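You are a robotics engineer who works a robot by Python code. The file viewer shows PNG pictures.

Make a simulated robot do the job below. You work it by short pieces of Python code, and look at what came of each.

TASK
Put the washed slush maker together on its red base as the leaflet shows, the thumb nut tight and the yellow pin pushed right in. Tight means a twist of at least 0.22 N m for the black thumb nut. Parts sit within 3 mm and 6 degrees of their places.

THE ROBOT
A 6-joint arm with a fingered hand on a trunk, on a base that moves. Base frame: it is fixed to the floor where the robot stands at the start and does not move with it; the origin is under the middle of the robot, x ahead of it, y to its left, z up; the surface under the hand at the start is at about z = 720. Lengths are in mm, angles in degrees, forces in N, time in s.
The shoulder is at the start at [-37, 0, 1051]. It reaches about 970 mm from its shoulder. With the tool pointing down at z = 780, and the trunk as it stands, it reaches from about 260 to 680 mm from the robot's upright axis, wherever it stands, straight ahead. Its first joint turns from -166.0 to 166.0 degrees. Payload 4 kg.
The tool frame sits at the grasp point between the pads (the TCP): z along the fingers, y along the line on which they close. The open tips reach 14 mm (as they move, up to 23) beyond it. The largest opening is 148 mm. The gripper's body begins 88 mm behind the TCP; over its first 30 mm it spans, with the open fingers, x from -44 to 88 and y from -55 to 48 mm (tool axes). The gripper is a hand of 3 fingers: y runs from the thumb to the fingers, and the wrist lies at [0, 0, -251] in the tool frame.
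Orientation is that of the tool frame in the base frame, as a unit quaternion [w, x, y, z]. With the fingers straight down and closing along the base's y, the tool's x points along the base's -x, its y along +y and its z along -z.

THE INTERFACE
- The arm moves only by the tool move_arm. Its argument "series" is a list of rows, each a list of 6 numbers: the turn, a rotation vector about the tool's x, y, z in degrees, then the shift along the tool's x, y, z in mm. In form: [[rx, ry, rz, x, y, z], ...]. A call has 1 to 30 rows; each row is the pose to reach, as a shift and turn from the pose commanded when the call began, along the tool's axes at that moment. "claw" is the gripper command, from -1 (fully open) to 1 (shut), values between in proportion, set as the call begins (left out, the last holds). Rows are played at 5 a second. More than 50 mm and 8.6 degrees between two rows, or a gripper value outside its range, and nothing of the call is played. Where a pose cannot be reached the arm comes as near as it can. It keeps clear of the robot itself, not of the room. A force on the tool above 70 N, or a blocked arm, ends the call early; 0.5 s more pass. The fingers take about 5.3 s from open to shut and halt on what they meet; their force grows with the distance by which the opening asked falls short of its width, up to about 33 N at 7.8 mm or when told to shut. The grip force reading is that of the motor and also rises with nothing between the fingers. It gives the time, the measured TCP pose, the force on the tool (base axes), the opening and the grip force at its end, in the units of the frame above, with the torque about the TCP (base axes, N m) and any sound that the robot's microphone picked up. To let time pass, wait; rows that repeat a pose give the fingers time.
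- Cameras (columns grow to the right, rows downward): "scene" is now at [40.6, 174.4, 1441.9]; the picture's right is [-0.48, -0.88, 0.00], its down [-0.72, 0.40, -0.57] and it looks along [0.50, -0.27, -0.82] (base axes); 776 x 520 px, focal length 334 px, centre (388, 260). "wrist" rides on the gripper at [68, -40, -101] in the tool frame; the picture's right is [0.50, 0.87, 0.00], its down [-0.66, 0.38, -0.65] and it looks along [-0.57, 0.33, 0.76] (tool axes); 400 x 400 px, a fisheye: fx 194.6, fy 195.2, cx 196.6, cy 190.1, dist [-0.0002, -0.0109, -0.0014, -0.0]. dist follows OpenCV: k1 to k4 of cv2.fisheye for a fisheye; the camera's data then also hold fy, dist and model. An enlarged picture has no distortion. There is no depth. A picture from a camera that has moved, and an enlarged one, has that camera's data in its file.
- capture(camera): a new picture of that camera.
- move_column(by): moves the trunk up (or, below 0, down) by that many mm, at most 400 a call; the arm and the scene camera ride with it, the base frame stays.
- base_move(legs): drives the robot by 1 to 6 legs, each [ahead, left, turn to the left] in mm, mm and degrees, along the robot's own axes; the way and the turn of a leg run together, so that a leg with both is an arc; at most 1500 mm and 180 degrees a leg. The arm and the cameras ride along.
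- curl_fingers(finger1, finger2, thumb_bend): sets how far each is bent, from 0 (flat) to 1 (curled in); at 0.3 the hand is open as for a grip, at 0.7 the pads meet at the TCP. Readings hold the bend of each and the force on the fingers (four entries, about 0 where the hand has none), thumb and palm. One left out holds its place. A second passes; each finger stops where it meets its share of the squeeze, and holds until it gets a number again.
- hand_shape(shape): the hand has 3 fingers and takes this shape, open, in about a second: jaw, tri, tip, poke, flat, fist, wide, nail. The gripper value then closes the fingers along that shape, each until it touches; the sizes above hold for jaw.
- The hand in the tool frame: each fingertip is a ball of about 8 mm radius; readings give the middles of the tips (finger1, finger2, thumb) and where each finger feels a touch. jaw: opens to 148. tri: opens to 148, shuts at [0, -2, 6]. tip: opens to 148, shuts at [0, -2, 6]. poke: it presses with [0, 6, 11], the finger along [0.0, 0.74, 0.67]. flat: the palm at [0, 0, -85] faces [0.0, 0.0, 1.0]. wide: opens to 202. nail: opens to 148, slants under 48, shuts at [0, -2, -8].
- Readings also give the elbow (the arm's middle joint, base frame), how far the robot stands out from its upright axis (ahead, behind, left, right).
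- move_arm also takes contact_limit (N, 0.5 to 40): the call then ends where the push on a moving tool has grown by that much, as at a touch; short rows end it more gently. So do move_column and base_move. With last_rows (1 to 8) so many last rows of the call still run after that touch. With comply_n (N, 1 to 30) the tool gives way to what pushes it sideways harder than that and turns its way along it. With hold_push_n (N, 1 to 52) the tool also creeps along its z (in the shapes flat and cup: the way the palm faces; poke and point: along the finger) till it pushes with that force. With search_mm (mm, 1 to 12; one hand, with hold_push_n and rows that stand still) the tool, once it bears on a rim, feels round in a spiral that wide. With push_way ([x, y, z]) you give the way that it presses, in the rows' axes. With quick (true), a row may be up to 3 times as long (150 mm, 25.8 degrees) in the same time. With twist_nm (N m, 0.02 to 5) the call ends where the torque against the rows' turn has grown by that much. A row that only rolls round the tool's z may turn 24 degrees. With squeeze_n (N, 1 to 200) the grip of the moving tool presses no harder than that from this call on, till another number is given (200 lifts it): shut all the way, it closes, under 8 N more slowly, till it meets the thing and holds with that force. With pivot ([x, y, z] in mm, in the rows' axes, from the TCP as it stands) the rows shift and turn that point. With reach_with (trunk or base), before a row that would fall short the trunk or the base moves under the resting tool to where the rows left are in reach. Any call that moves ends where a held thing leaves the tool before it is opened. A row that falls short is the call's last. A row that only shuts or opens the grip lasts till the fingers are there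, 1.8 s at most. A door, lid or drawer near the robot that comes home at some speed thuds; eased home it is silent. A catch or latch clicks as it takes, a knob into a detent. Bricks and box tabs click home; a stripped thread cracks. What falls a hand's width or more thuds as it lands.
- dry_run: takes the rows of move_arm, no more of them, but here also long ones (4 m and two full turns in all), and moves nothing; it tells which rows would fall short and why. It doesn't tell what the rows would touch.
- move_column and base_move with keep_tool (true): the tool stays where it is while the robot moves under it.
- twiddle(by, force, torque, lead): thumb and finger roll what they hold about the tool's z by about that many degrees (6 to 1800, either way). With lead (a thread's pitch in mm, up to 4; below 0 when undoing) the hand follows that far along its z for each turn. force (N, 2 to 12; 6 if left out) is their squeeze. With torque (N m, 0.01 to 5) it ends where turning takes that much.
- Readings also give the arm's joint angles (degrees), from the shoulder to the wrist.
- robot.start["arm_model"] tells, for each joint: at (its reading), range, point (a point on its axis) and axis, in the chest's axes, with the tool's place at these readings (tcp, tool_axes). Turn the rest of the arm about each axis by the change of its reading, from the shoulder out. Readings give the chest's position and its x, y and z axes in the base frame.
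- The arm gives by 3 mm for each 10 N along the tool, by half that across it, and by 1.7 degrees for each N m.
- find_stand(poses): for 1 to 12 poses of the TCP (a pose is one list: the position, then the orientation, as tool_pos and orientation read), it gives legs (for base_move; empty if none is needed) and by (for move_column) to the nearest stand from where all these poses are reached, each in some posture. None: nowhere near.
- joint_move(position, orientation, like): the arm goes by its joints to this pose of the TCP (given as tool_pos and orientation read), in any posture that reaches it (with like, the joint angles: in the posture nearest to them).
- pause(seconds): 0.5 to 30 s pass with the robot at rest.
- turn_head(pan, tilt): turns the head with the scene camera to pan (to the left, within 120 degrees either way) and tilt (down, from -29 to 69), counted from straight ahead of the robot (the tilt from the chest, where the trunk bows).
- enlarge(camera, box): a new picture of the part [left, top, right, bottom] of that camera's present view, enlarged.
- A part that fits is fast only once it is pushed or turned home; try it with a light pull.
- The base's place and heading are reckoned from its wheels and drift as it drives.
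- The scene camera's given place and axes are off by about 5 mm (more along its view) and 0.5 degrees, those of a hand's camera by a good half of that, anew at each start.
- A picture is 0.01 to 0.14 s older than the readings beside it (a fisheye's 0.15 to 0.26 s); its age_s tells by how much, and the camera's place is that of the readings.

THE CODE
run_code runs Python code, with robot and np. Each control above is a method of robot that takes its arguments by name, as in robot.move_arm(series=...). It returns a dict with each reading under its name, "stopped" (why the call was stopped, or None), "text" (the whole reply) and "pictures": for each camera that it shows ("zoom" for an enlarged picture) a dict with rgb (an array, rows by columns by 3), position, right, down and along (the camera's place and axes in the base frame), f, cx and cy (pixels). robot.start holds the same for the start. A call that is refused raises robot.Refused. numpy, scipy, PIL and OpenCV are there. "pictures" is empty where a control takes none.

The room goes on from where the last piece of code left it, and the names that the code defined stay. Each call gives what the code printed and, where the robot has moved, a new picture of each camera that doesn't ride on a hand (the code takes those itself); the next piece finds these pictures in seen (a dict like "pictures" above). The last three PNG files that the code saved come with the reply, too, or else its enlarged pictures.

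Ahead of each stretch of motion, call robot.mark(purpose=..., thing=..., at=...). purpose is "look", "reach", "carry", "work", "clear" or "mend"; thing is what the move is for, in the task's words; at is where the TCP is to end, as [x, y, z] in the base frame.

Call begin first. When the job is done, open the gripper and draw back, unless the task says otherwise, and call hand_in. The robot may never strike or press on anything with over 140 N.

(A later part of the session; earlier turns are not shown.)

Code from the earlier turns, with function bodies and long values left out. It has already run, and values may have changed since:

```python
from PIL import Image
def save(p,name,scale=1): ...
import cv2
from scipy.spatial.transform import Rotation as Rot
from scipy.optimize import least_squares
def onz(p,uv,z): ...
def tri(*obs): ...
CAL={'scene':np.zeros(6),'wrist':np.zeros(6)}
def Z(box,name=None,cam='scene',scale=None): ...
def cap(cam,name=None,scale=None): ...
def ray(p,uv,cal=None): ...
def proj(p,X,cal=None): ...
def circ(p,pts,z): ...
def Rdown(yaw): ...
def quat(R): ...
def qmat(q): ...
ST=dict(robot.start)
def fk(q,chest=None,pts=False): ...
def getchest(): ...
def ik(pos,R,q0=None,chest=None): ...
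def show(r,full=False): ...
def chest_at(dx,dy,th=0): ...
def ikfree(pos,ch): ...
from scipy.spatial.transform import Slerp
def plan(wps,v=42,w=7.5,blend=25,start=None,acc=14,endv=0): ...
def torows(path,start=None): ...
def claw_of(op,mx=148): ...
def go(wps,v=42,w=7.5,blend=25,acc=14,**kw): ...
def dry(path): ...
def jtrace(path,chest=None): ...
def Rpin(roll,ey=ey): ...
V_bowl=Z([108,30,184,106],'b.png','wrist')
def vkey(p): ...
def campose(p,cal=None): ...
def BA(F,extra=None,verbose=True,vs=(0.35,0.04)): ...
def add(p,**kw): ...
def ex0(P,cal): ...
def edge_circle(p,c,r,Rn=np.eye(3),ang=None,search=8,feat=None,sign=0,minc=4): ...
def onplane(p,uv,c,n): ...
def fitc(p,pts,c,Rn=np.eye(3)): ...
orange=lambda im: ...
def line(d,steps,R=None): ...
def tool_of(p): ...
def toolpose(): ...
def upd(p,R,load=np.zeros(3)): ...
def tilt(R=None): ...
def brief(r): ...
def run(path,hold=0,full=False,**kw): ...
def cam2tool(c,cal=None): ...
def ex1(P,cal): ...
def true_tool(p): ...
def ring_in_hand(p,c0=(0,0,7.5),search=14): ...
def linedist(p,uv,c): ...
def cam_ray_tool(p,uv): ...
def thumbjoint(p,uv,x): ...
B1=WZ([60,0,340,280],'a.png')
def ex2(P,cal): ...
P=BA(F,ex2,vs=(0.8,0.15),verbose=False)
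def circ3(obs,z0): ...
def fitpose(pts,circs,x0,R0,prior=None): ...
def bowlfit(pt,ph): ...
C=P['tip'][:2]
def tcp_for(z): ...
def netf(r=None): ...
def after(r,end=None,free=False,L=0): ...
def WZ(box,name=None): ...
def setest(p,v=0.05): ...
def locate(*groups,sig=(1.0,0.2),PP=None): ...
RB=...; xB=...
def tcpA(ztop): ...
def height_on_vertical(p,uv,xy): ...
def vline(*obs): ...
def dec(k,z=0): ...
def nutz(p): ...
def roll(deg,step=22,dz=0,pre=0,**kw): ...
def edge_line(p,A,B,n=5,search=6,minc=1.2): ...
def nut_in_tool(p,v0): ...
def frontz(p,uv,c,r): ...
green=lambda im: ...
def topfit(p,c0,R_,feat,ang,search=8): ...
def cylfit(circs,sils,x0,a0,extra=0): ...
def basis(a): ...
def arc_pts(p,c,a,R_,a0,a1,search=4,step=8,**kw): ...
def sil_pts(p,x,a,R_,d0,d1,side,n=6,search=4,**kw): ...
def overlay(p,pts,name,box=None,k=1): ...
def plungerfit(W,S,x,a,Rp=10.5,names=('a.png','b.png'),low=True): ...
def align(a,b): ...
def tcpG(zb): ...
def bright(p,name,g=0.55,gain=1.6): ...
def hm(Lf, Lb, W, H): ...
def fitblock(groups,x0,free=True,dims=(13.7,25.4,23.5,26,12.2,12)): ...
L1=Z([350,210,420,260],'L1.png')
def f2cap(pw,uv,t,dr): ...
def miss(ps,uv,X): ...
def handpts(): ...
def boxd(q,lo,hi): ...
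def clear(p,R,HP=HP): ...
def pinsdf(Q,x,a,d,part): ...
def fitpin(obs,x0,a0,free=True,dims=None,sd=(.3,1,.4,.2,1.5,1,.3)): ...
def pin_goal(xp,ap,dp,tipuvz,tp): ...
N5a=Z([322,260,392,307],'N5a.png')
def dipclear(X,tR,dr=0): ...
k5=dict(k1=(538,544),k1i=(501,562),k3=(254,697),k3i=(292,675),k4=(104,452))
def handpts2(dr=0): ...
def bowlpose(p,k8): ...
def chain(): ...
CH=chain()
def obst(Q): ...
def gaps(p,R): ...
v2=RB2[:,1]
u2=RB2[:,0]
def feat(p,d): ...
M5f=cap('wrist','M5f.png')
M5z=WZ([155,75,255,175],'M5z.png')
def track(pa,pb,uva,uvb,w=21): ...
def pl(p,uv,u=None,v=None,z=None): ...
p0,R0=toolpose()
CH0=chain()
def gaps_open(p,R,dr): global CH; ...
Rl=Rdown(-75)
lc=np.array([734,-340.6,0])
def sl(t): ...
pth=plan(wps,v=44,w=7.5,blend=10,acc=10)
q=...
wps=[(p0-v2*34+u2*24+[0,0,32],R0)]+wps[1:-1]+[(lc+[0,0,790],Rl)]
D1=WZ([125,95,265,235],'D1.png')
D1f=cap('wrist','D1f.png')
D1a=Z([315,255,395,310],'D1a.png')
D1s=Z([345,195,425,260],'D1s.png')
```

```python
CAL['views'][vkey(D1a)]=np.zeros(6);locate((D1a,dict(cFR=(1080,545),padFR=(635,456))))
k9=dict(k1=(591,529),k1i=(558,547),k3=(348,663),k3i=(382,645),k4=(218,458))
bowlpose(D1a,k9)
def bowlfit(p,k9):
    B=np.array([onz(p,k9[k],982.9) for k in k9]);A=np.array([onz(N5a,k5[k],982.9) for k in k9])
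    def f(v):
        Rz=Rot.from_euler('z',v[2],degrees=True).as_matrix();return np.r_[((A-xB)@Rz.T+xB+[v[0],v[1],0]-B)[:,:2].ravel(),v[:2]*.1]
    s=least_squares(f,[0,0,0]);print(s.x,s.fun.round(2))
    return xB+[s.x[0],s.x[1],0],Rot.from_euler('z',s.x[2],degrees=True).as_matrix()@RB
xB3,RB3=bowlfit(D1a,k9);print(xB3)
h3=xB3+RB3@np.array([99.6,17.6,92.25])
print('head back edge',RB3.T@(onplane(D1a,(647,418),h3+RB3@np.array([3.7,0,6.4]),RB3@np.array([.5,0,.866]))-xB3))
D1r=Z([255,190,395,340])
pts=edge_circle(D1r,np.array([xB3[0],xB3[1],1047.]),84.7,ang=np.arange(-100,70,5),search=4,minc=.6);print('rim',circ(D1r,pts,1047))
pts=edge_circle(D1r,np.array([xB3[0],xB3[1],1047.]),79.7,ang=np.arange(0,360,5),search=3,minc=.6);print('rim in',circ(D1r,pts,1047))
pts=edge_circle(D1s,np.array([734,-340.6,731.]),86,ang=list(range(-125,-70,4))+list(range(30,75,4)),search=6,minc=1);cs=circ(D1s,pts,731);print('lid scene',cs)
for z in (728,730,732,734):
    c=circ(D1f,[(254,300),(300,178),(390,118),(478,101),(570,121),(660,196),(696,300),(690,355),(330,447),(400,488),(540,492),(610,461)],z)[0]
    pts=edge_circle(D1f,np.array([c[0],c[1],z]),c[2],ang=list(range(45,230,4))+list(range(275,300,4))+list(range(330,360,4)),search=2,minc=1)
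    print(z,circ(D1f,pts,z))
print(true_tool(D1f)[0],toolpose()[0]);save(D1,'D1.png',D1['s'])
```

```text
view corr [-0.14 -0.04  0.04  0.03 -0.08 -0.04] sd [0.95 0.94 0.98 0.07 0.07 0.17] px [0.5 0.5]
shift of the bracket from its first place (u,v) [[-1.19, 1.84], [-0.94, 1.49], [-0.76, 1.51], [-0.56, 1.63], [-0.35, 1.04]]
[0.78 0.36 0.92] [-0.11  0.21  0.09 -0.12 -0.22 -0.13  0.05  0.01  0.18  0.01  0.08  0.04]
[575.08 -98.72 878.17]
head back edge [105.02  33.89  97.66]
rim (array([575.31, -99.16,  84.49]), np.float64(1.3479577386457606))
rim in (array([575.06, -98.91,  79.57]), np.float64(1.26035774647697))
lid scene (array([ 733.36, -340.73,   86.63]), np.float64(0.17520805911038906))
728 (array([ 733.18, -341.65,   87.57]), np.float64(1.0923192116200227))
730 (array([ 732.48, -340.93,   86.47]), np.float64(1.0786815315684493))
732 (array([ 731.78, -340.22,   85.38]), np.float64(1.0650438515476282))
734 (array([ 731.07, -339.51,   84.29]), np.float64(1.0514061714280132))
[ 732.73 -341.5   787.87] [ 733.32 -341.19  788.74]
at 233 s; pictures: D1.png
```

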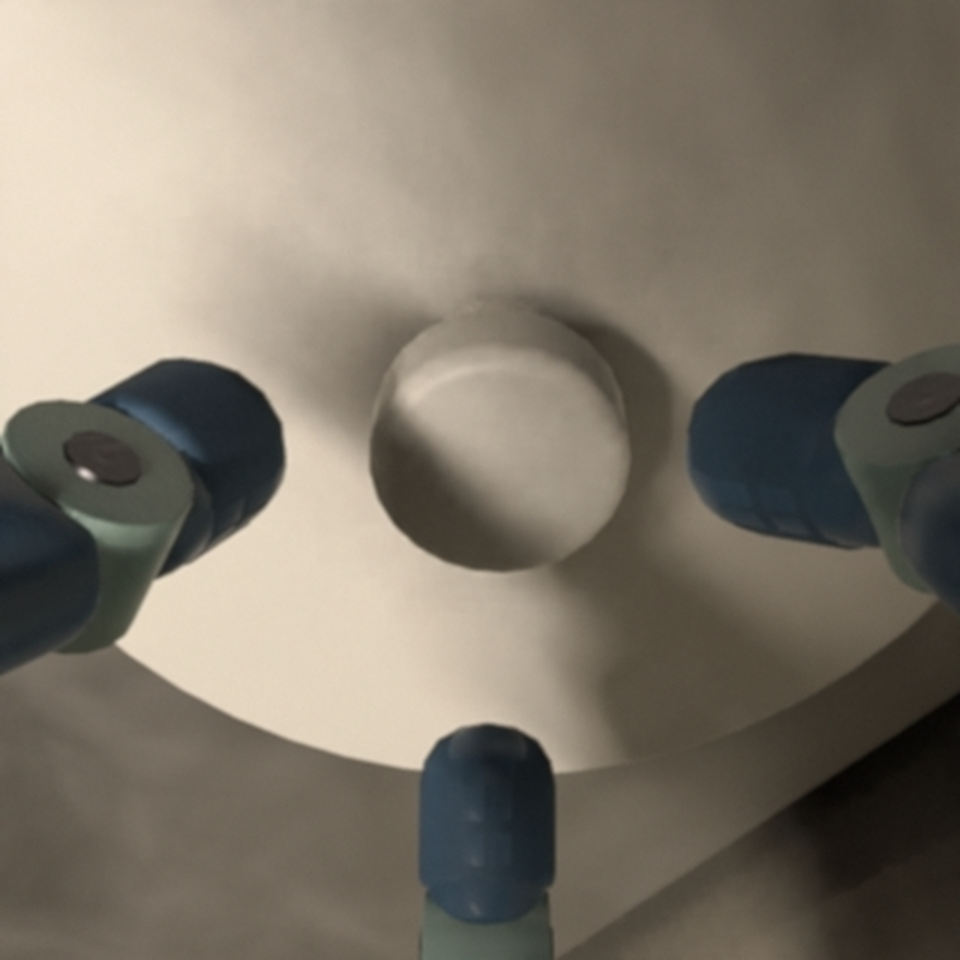

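```python
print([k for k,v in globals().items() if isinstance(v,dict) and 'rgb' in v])
def enh(p,name,box,k=2,pts=()):
    im=cv2.resize(p['rgb'],None,fx=p['s']*k,fy=p['s']*k,interpolation=cv2.INTER_CUBIC)[int(box[1]*k):int(box[3]*k),int(box[0]*k):int(box[2]*k)].astype(float)
    lo,hi=np.percentile(im,2),np.percentile(im,99.5);im=np.ascontiguousarray(np.clip((im-lo)/(hi-lo)*255,0,255).astype(np.uint8))
    for uv in pts: cv2.circle(im,(int(round(((uv[0]-box[0])*k-.5)*16)),int(round(((uv[1]-box[1])*k-.5)*16))),20,(255,0,255),-1,cv2.LINE_AA,4)
    Image.fromarray(im).save(name)
enh(M5z,'e1.png',(560,330,960,830),2)
enh(M5f,'e2.png',(500,220,840,500),3.2)
D1t=Z([280,255,360,320]);enh(D1t,'e3.png',(0,0,1240,832),1)
```

```text
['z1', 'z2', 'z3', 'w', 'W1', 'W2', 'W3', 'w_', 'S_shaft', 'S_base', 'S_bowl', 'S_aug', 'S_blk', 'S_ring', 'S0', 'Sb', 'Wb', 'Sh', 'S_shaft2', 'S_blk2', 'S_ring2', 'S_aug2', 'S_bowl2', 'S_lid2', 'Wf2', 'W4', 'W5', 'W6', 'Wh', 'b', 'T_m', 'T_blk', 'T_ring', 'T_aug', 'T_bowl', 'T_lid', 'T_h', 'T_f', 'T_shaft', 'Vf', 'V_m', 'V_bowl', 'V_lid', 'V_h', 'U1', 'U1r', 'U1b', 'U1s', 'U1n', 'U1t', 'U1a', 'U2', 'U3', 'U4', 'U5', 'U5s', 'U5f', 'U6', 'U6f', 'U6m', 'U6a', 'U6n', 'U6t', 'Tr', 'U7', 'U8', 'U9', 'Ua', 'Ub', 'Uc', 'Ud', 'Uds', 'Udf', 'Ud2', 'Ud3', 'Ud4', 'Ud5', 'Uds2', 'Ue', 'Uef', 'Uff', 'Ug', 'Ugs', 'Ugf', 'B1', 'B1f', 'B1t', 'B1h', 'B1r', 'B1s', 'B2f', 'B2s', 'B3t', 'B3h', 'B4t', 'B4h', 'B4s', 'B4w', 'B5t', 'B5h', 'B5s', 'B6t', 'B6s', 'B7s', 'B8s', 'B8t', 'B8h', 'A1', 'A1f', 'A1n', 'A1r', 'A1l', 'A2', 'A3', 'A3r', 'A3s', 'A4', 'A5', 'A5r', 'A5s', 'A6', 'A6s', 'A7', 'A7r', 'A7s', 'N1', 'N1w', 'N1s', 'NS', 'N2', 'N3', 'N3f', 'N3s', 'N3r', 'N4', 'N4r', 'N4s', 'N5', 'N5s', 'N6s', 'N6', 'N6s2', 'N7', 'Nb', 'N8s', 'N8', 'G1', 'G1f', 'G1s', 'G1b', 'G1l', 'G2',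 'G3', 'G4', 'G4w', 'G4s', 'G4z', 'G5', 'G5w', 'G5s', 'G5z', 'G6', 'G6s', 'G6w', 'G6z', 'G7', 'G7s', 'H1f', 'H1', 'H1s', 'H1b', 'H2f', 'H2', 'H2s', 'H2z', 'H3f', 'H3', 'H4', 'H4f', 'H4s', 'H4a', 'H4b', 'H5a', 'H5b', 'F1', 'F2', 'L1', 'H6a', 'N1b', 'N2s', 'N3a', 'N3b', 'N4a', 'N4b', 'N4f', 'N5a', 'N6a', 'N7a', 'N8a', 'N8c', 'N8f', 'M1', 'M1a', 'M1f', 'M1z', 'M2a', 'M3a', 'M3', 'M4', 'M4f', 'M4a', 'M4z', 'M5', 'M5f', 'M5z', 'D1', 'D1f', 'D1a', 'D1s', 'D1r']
at 233 s; pictures: e1.png, e2.png, e3.png
```

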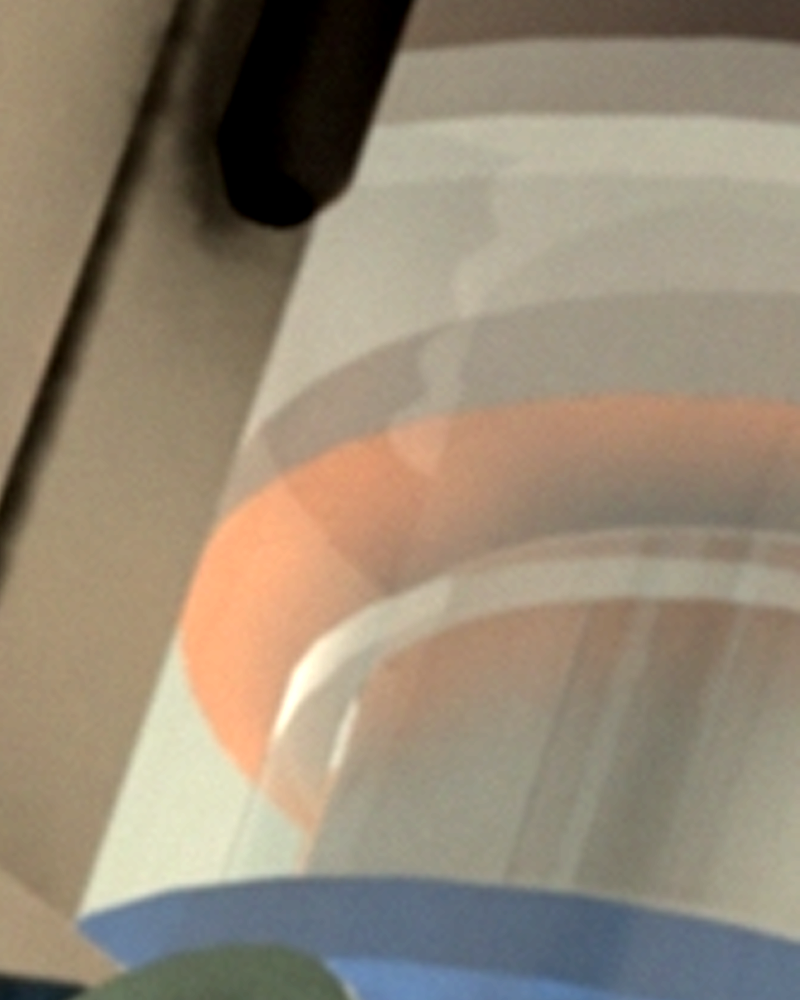

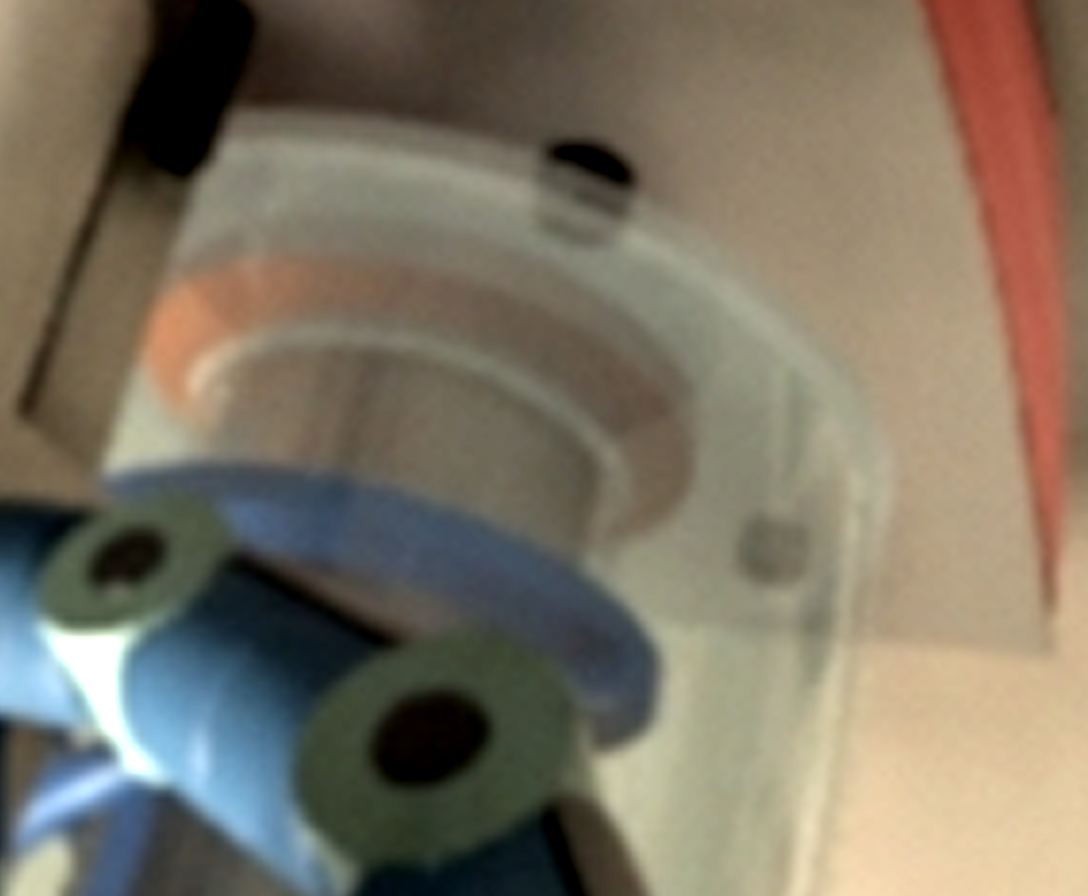

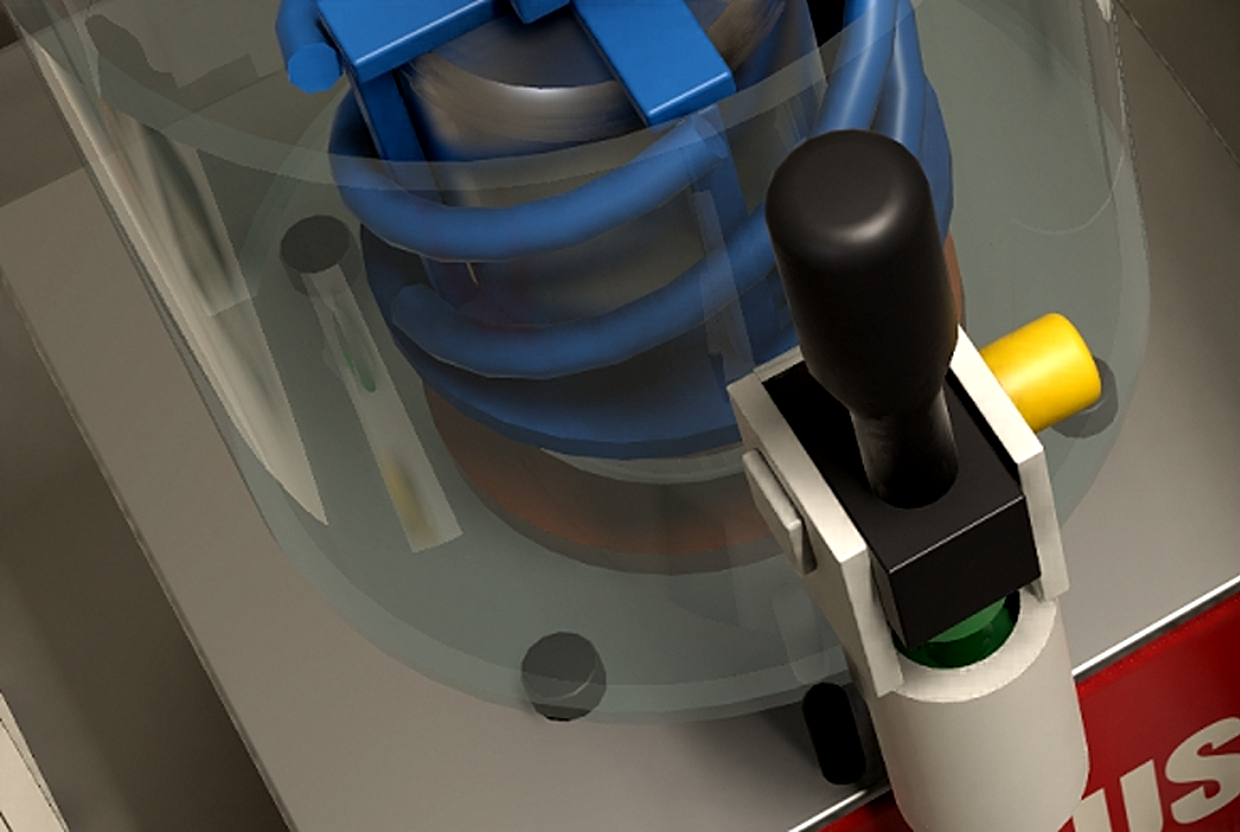

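```python
def axd(p,uv):
    o,d=ray(p,uv);n=np.cross(d,[0,0,1]);n/=np.linalg.norm(n);s=(o-np.r_[C[:2],0])@n;return round(abs(s),2),round(np.degrees(np.arctan2(*(n*np.sign(s))[[1,0]])))
print('left cyl',axd(M5z,(560+316/2,330+850/2)),'inner',axd(M5z,(560+303/2,330+850/2)),'outer',axd(M5z,(560+233/2,330+850/2)))
print('right cyl',axd(M5f,(500+591/3.2,220+520/3.2)),'outer',axd(M5f,(500+631/3.2,220+510/3.2)))
save(B1,'e1.png',B1['s']);save(V_bowl,'e2.png',V_bowl['s']);save(D1r,'e3.png',D1r['s'])
```

```text
left cyl (np.float64(33.55), -127) inner (np.float64(34.53), -127) outer (np.float64(39.8), -128)
right cyl (np.float64(33.37), 70) outer (np.float64(39.88), 71)
at 233 s; pictures: e1.png, e2.png, e3.png
```

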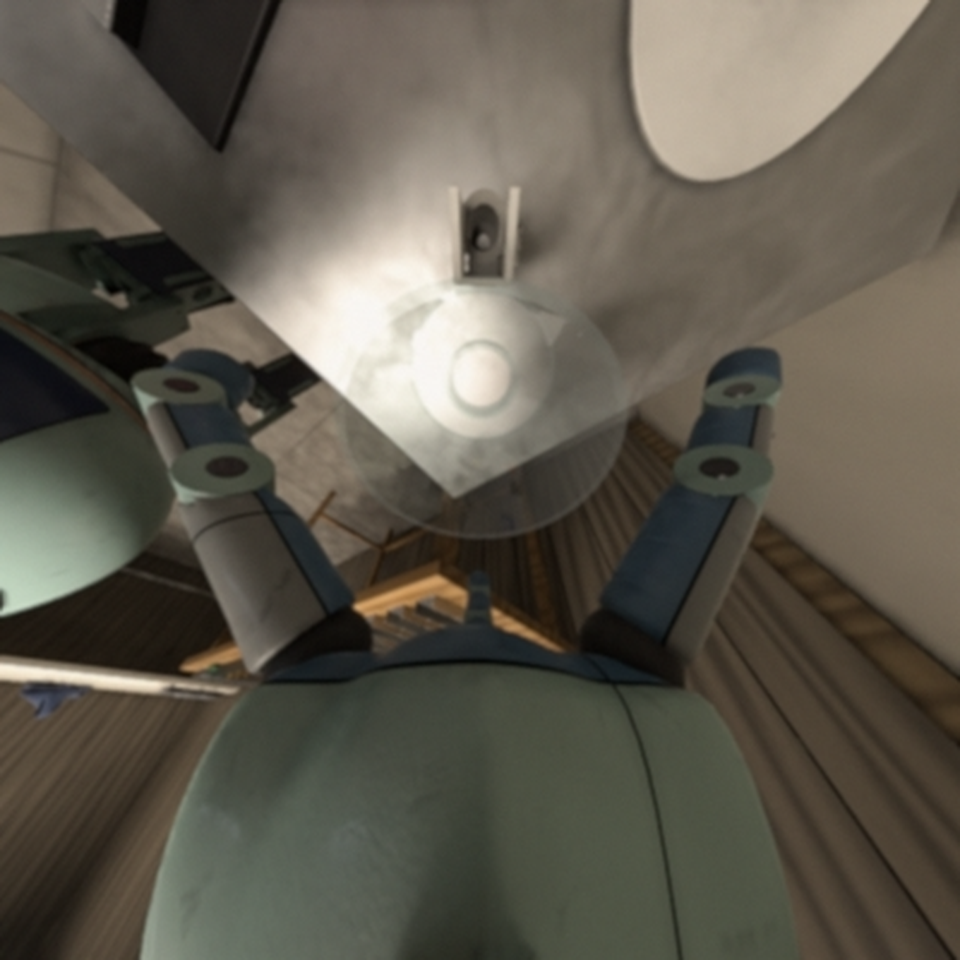

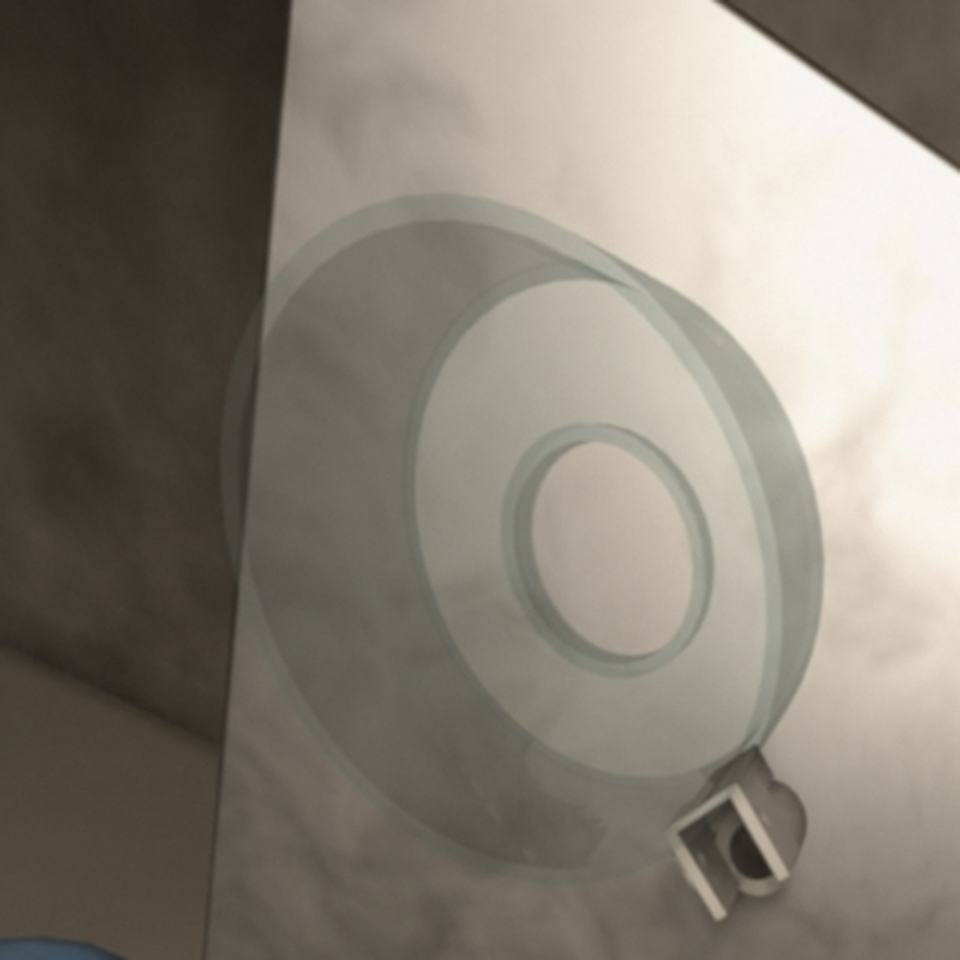

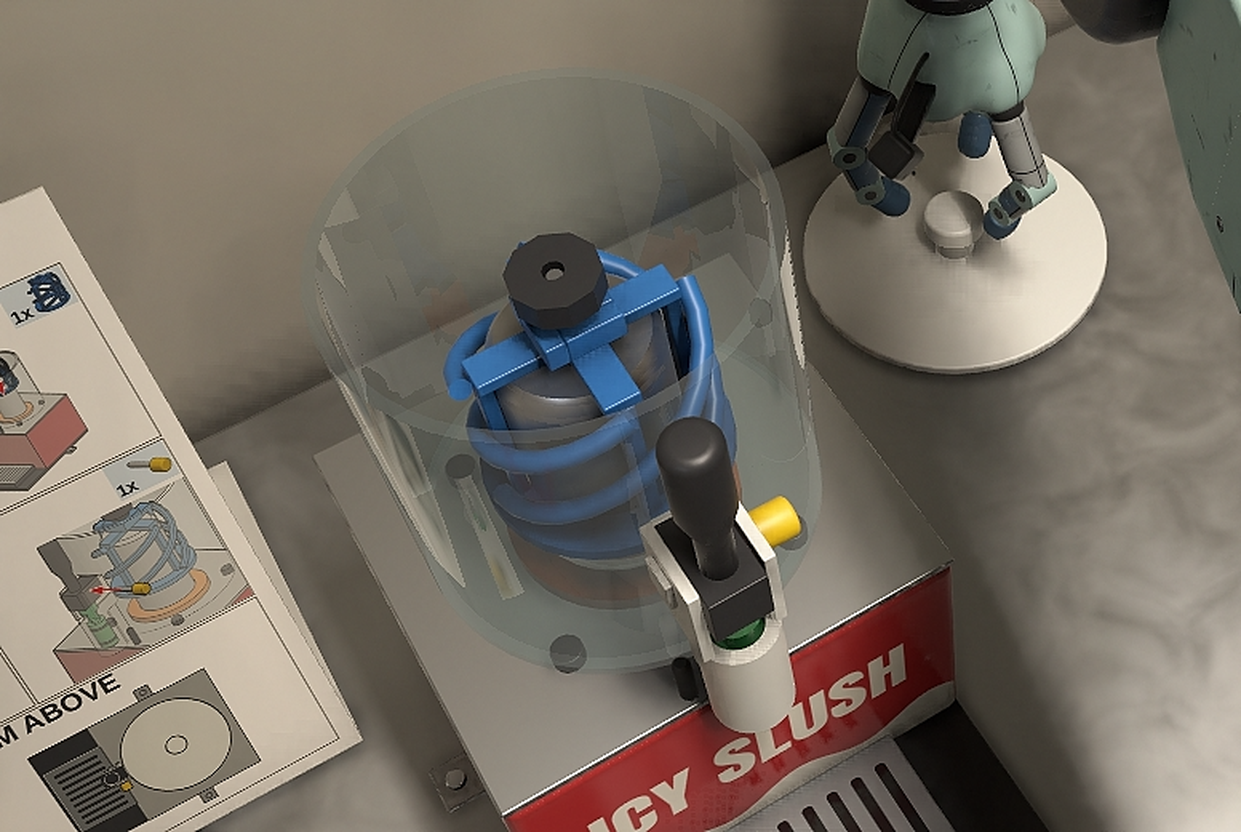

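```python
for z in (755,757,759,761): print(z,circ(D1,[(369,452),(400,530),(500,571),(590,540),(631,452)],z))
for z in (746,748,750): print(z,circ(D1,[(378,390),(410,340),(455,313),(545,314),(592,343),(620,390)],z))
```

```text
755 (array([ 733.72, -341.72,   17.23]), np.float64(0.040588527290115195))
757 (array([ 732.86, -340.86,   16.97]), np.float64(0.039979051270599086))
759 (array([ 732.01, -340.01,   16.71]), np.float64(0.0393695752449581))
761 (array([ 731.16, -339.15,   16.45]), np.float64(0.03876009921165746))
746 (array([ 732.98, -341.22,   17.08]), np.float64(0.05098535344444244))
748 (array([ 732.19, -340.43,   16.84]), np.float64(0.0502682172678206))
750 (array([ 731.4 , -339.63,   16.6 ]), np.float64(0.049551081093920146))
at 233 s; pictures: none, as the robot has not moved
```

```python
p0,R0=toolpose()
r=run(plan([(p0+[-0.3,0.6,-30.3],None)],v=10,acc=6))
r=run([toolpose()]*2,claw=1,squeeze_n=14)
D2=WZ([125,95,265,235],'D2.png');D2f=cap('wrist','D2f.png');D2s=Z([345,200,425,265],'D2s.png')
```

```text
time: 233.9 | tool_pos: [734.3, -338.7, 756.5] | orientation: [0.0, 0.609, 0.793, -0.003] | force: [0.8, -0.4, 0.0] | torque: [0.0, -0.02, 0.02] | opening: 51.2 | grip_force: 0.1 | finger forces: [0.0, 0.0, 0.0, 0.1, 0.1, 0.1] | fingertips: [[29.0, 15.6, 6.2], [-27.7, 17.1, 6.1], [-0.1, -32.9, 6.4]] | joint angles: [11.1, 69.5, 0.0, 58.5, 1.0, 46.8, -26.4] | joints allow a turn about the tool's z of: [200.0, -140.0] | chest position: [66.7, -212.5, 1158.1]
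  est [ 733.38 -340.06  757.9 ] tilt,yaw [-0.1  -0.16] -75.05
time: 235.5 | tool_pos: [734.2, -338.9, 756.4] | orientation: [0.0, 0.609, 0.793, -0.003] | force: [0.0, 0.6, 0.1] | mean force: [0.2, 0.1, 0.12] | torque: [0.02, 0.01, 0.01] | opening: 29.3 | grip_force: 10.2 | finger forces: [8.2, 9.1, 0.1, 0.0, 8.4, 0.0] | fingertips: [[18.7, 10.6, 4.9], [-19.9, 12.8, 5.7], [-0.5, -20.9, 6.0]] | touch: [[14.6, 9.3, 6.0], [-15.5, 9.5, 6.5], [0.9, -14.9, 5.9]] | joint angles: [11.1, 69.5, 0.0, 58.5, 1.0, 46.8, -26.4] | joints allow a turn about the tool's z of: [200.0, -140.0] | chest position: [66.7, -212.5, 1158.1]
  est [ 733.58 -339.78  757.54] tilt,yaw [-0.12 -0.18] -75.05
  cam says [ 731.6  -339.77  757.93] est [ 733.2  -339.78  757.62]
at 236 s; pictures: scene, D2.png, D2f.png, D2s.png
```

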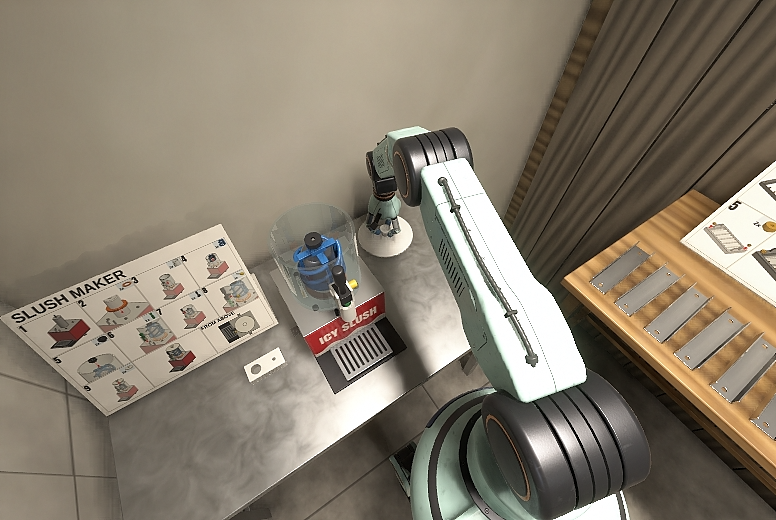

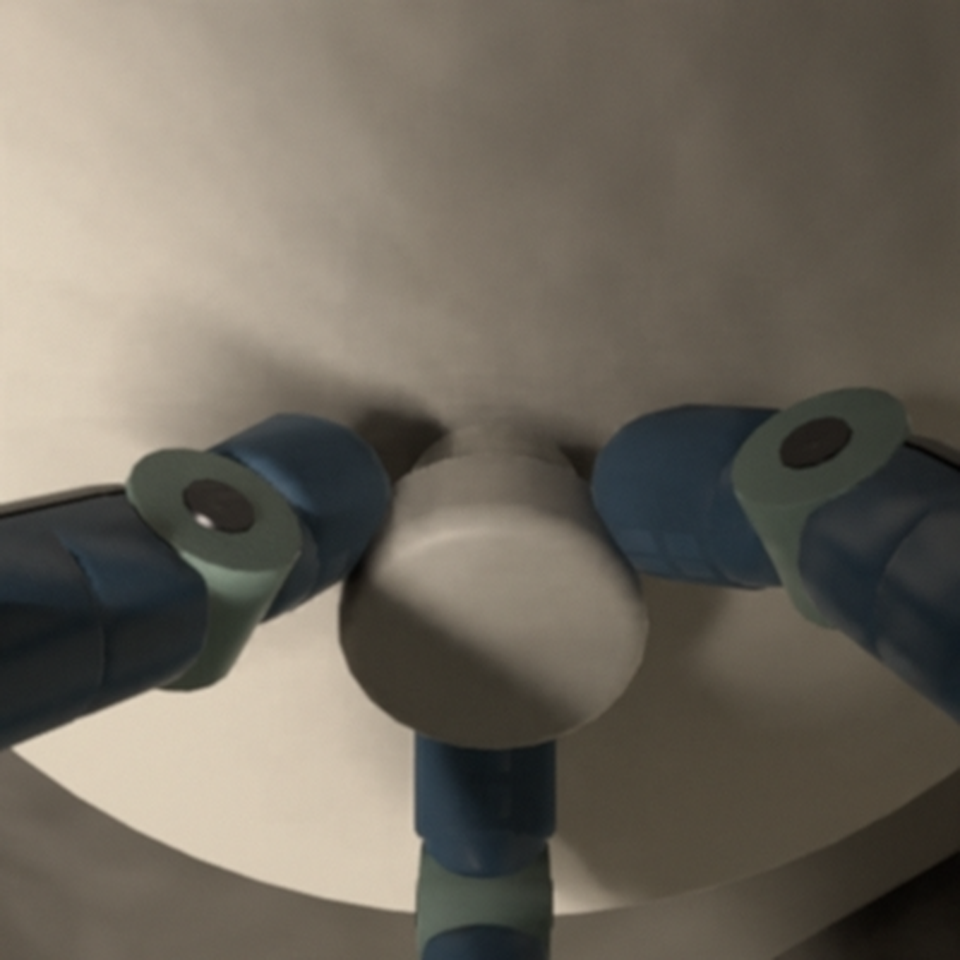

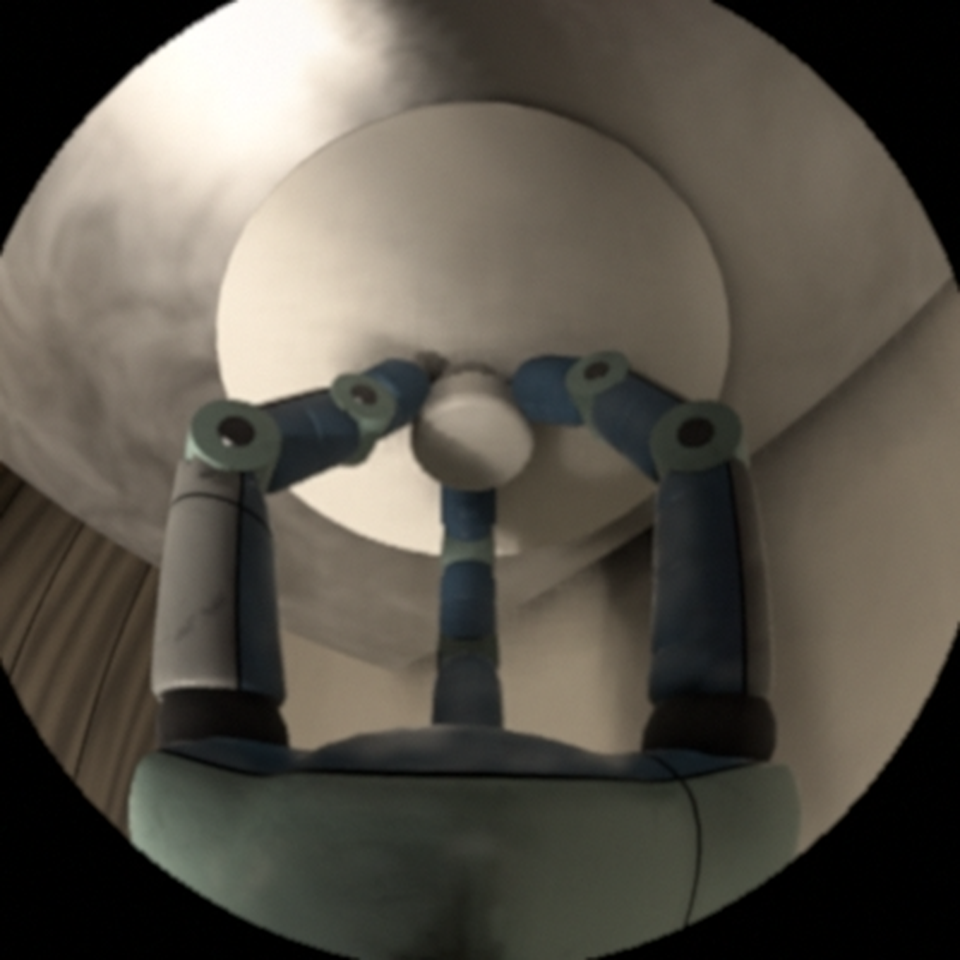

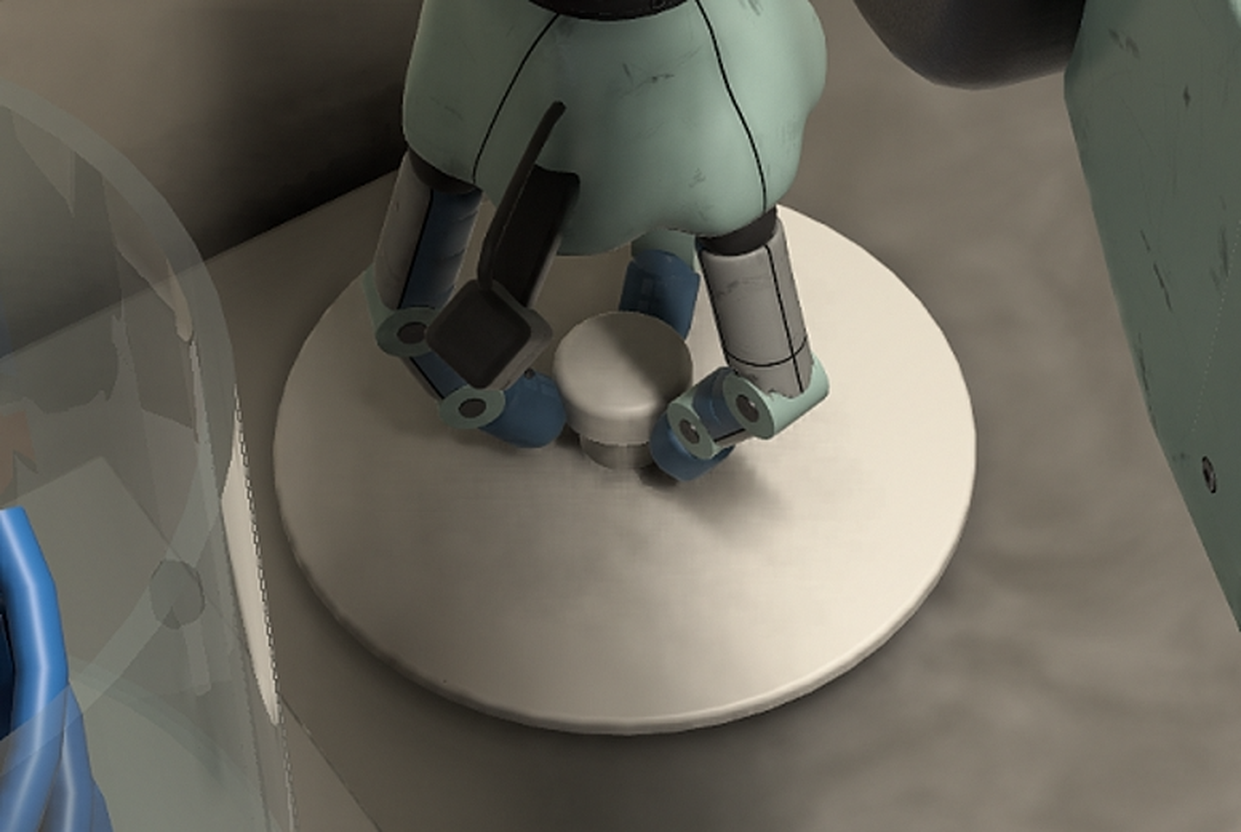

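```python
p0,R0=toolpose();bc=np.array([575.1,-98.9,0])
wps=[(p0+[0,0,60],None),((720,-322,1010),Rl),((688,-272,1118),None),(bc+[6,-9,1120],None),(bc+[0,0,1094],None)]
pth=plan(wps,v=40,blend=12,acc=7);print(len(pth))
for p,R in pth: assert np.linalg.norm((p-bc)[:2])>200 or p[2]>1093,p
robot.mark(purpose='carry',thing='white lid',at=[575.1,-98.9,1078])
r=run(pth)
D3f=cap('wrist','D3f.png');D3s=Z([250,180,380,290],'D3s.png');D3=WZ([125,95,265,235],'D3.png')
```

```text
21
time: 240.1 | tool_pos: [574.0, -101.1, 1096.1] | orientation: [0.0, 0.609, 0.793, 0.001] | force: [-0.1, -0.5, -1.7] | torque: [-0.04, -0.04, 0.0] | opening: 29.2 | grip_force: 14.2 | finger forces: [10.5, 12.3, 0.0, 0.0, 12.4, 0.0] | fingertips: [[18.7, 10.6, 4.9], [-20.4, 11.1, 5.8], [0.3, -20.1, 4.6]] | touch: [[13.9, 9.2, 6.5], [-16.7, 8.8, 5.9], [-0.4, -15.1, 6.7]] | joint angles: [-13.5, 16.4, 0.0, 98.8, -1.3, 59.5, -0.6] | joints allow a turn about the tool's z of: [170.0, -170.0] | chest position: [66.8, -212.4, 1158.1]
  est [ 574.6   -99.89 1094.95] tilt,yaw [0.02 0.03] -75.01
  cam says [ 573.96 -102.57 1096.85] est [ 574.4  -100.73 1095.54]
at 240 s; pictures: scene, D3f.png, D3s.png, D3.png
```

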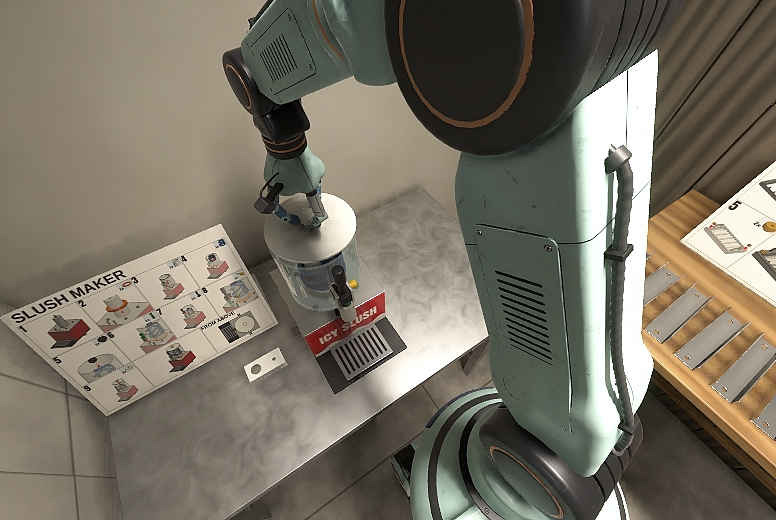

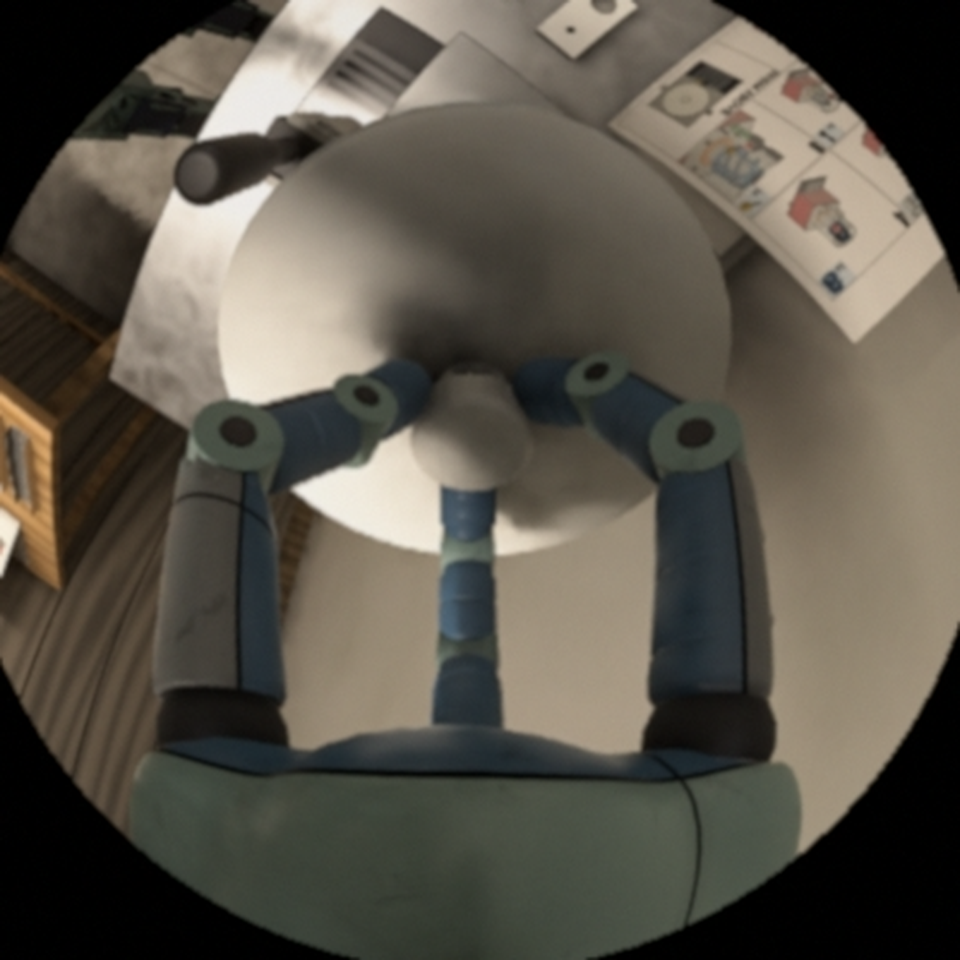

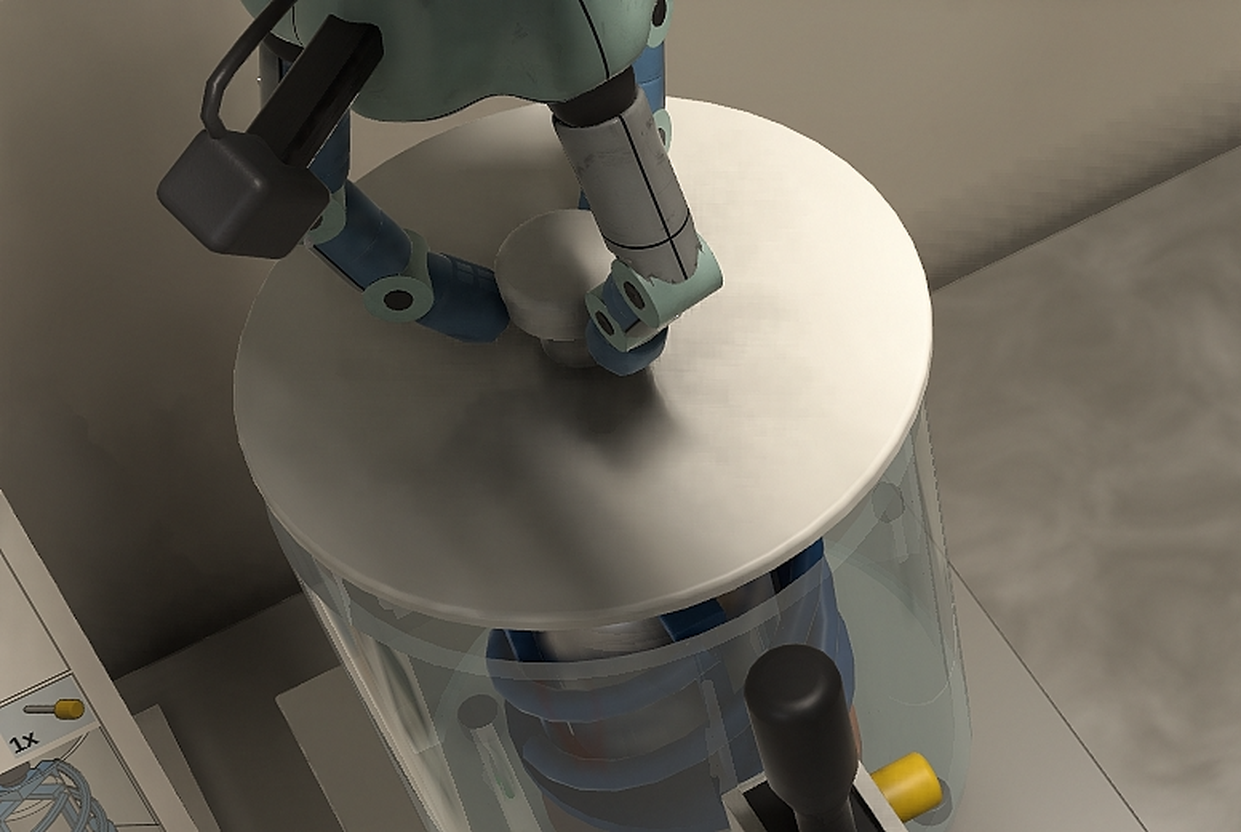

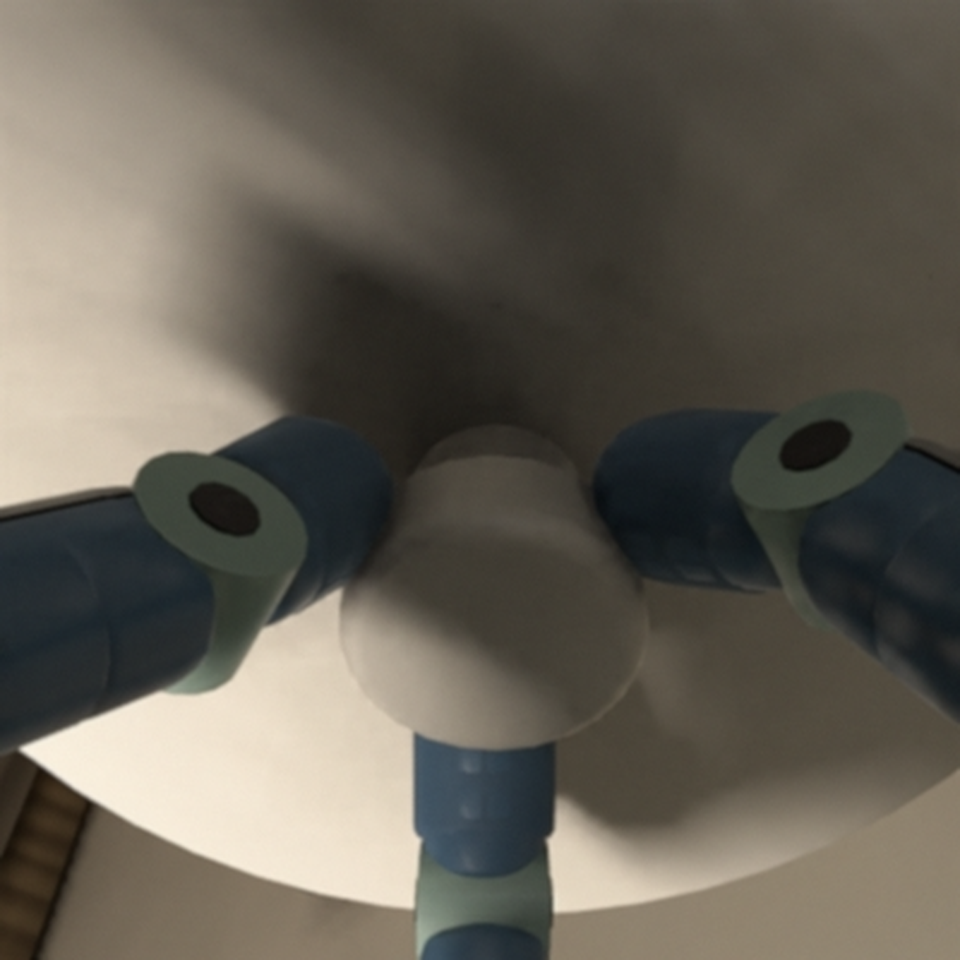

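```python
D3r=Z([255,190,395,340])
fx={'a':((502,818),869),'b':((313,458),869),'c':((567,650),877),'d':((953,561),869),'e':((362,741),724),'f':((43,187),981),'g':((787,497),977),'h':((708,603),983.5)}
PP={k:onz(D1r,uv,z) for k,(uv,z) in fx.items()}
locate((D3r,{k:track(D1r,D3r,uv,uv,15) for k,(uv,z) in fx.items()}),PP=PP)
P3=dict(P);P3['ht']=xB3+RB3@np.array([111.3,-0.5,186.5]);P3['lf']=PP['e'];P3['lt']=PP['f']
locate((D3f,dict(cFL=(461,32),blk2=(577,58),blk3=(537,30),blk4=(637,5),lf=(608,125))),PP=P3)
print(true_tool(D3f)[0],proj(D3f,P3['ht']),proj(D3f,P3['lt']))
c=circ(D3s,[(234,390),(255,295),(400,152),(500,108),(720,103),(830,150),(905,228),(932,320)],1068)[0]
ps=edge_circle(D3s,np.array([c[0],c[1],1068]),c[2],ang=list(range(-100,-30,3))+list(range(0,28,3))+list(range(60,85,3)),search=4,minc=1)
c=circ(D3f,[(218,320),(280,182),(390,117),(570,117),(680,192),(731,320),(340,525),(400,548),(560,546),(620,518)],1068)[0]
pw=edge_circle(D3f,np.array([c[0],c[1],1068]),c[2],ang=list(range(45,110,4))+list(range(185,230,4))+list(range(275,300,3))+list(range(330,360,3)),search=1.5,minc=1)
for z in (1066,1067,1068,1069,1070,1071): print(z,circ(D3s,ps,z),circ(D3f,pw,z))
for R_,an in ((84.7,list(range(115,178,3))+list(range(200,235,3))),(79.7,list(range(125,178,3))+list(range(200,225,3)))):
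    pr=edge_circle(D3s,np.array([575.1,-98.9,1047]),R_,ang=an,search=4,minc=1);print(R_,np.median([np.linalg.norm(onz(D3s,uv,1047)[:2]-bc[:2]) for uv in pr]))
overlay(D3s,list(ps),'o1.png')
```

```text
view corr [-0.25  0.43 -1.11  0.29 -0.02 -0.33] sd [0.94 0.97 1.12 0.09 0.07 0.15] px [ 8.2 83.1  4.  80.4 24.9  2.1  6.  29.5]
view corr [ 0.16  0.06  0.3  -0.06 -0.03 -0.01] sd [0.84 0.93 0.91 0.13 0.17 0.15] px [1.4 3.  2.1 1.1 1. ]
[ 574.28 -102.75 1096.75] [197.08 178.36] [853.81 345.16]
1066 (array([ 583.21, -102.96,   87.58]), np.float64(1.8282634663583792)) (array([ 577.78, -104.87,   90.09]), np.float64(1.1350311250963614))
1067 (array([ 582.29, -102.83,   87.4 ]), np.float64(1.8245018740282433)) (array([ 577.32, -104.42,   89.4 ]), np.float64(1.1263807208849386))
1068 (array([ 581.38, -102.69,   87.22]), np.float64(1.820740282746982)) (array([ 576.87, -103.98,   88.71]), np.float64(1.1177303182981149))
1069 (array([ 580.46, -102.56,   87.04]), np.float64(1.816978690805172)) (array([ 576.41, -103.53,   88.03]), np.float64(1.109079915395725))
1070 (array([ 579.54, -102.43,   86.86]), np.float64(1.8132170987296519)) (array([ 575.96, -103.09,   87.34]), np.float64(1.1004295113523028))
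1071 (array([ 578.62, -102.29,   86.68]), np.float64(1.8094555070155138)) (array([ 575.5 , -102.64,   86.65]), np.float64(1.0917791085383044))
84.7 83.51709226444335
79.7 78.31759448933208
at 240 s; pictures: o1.png
```

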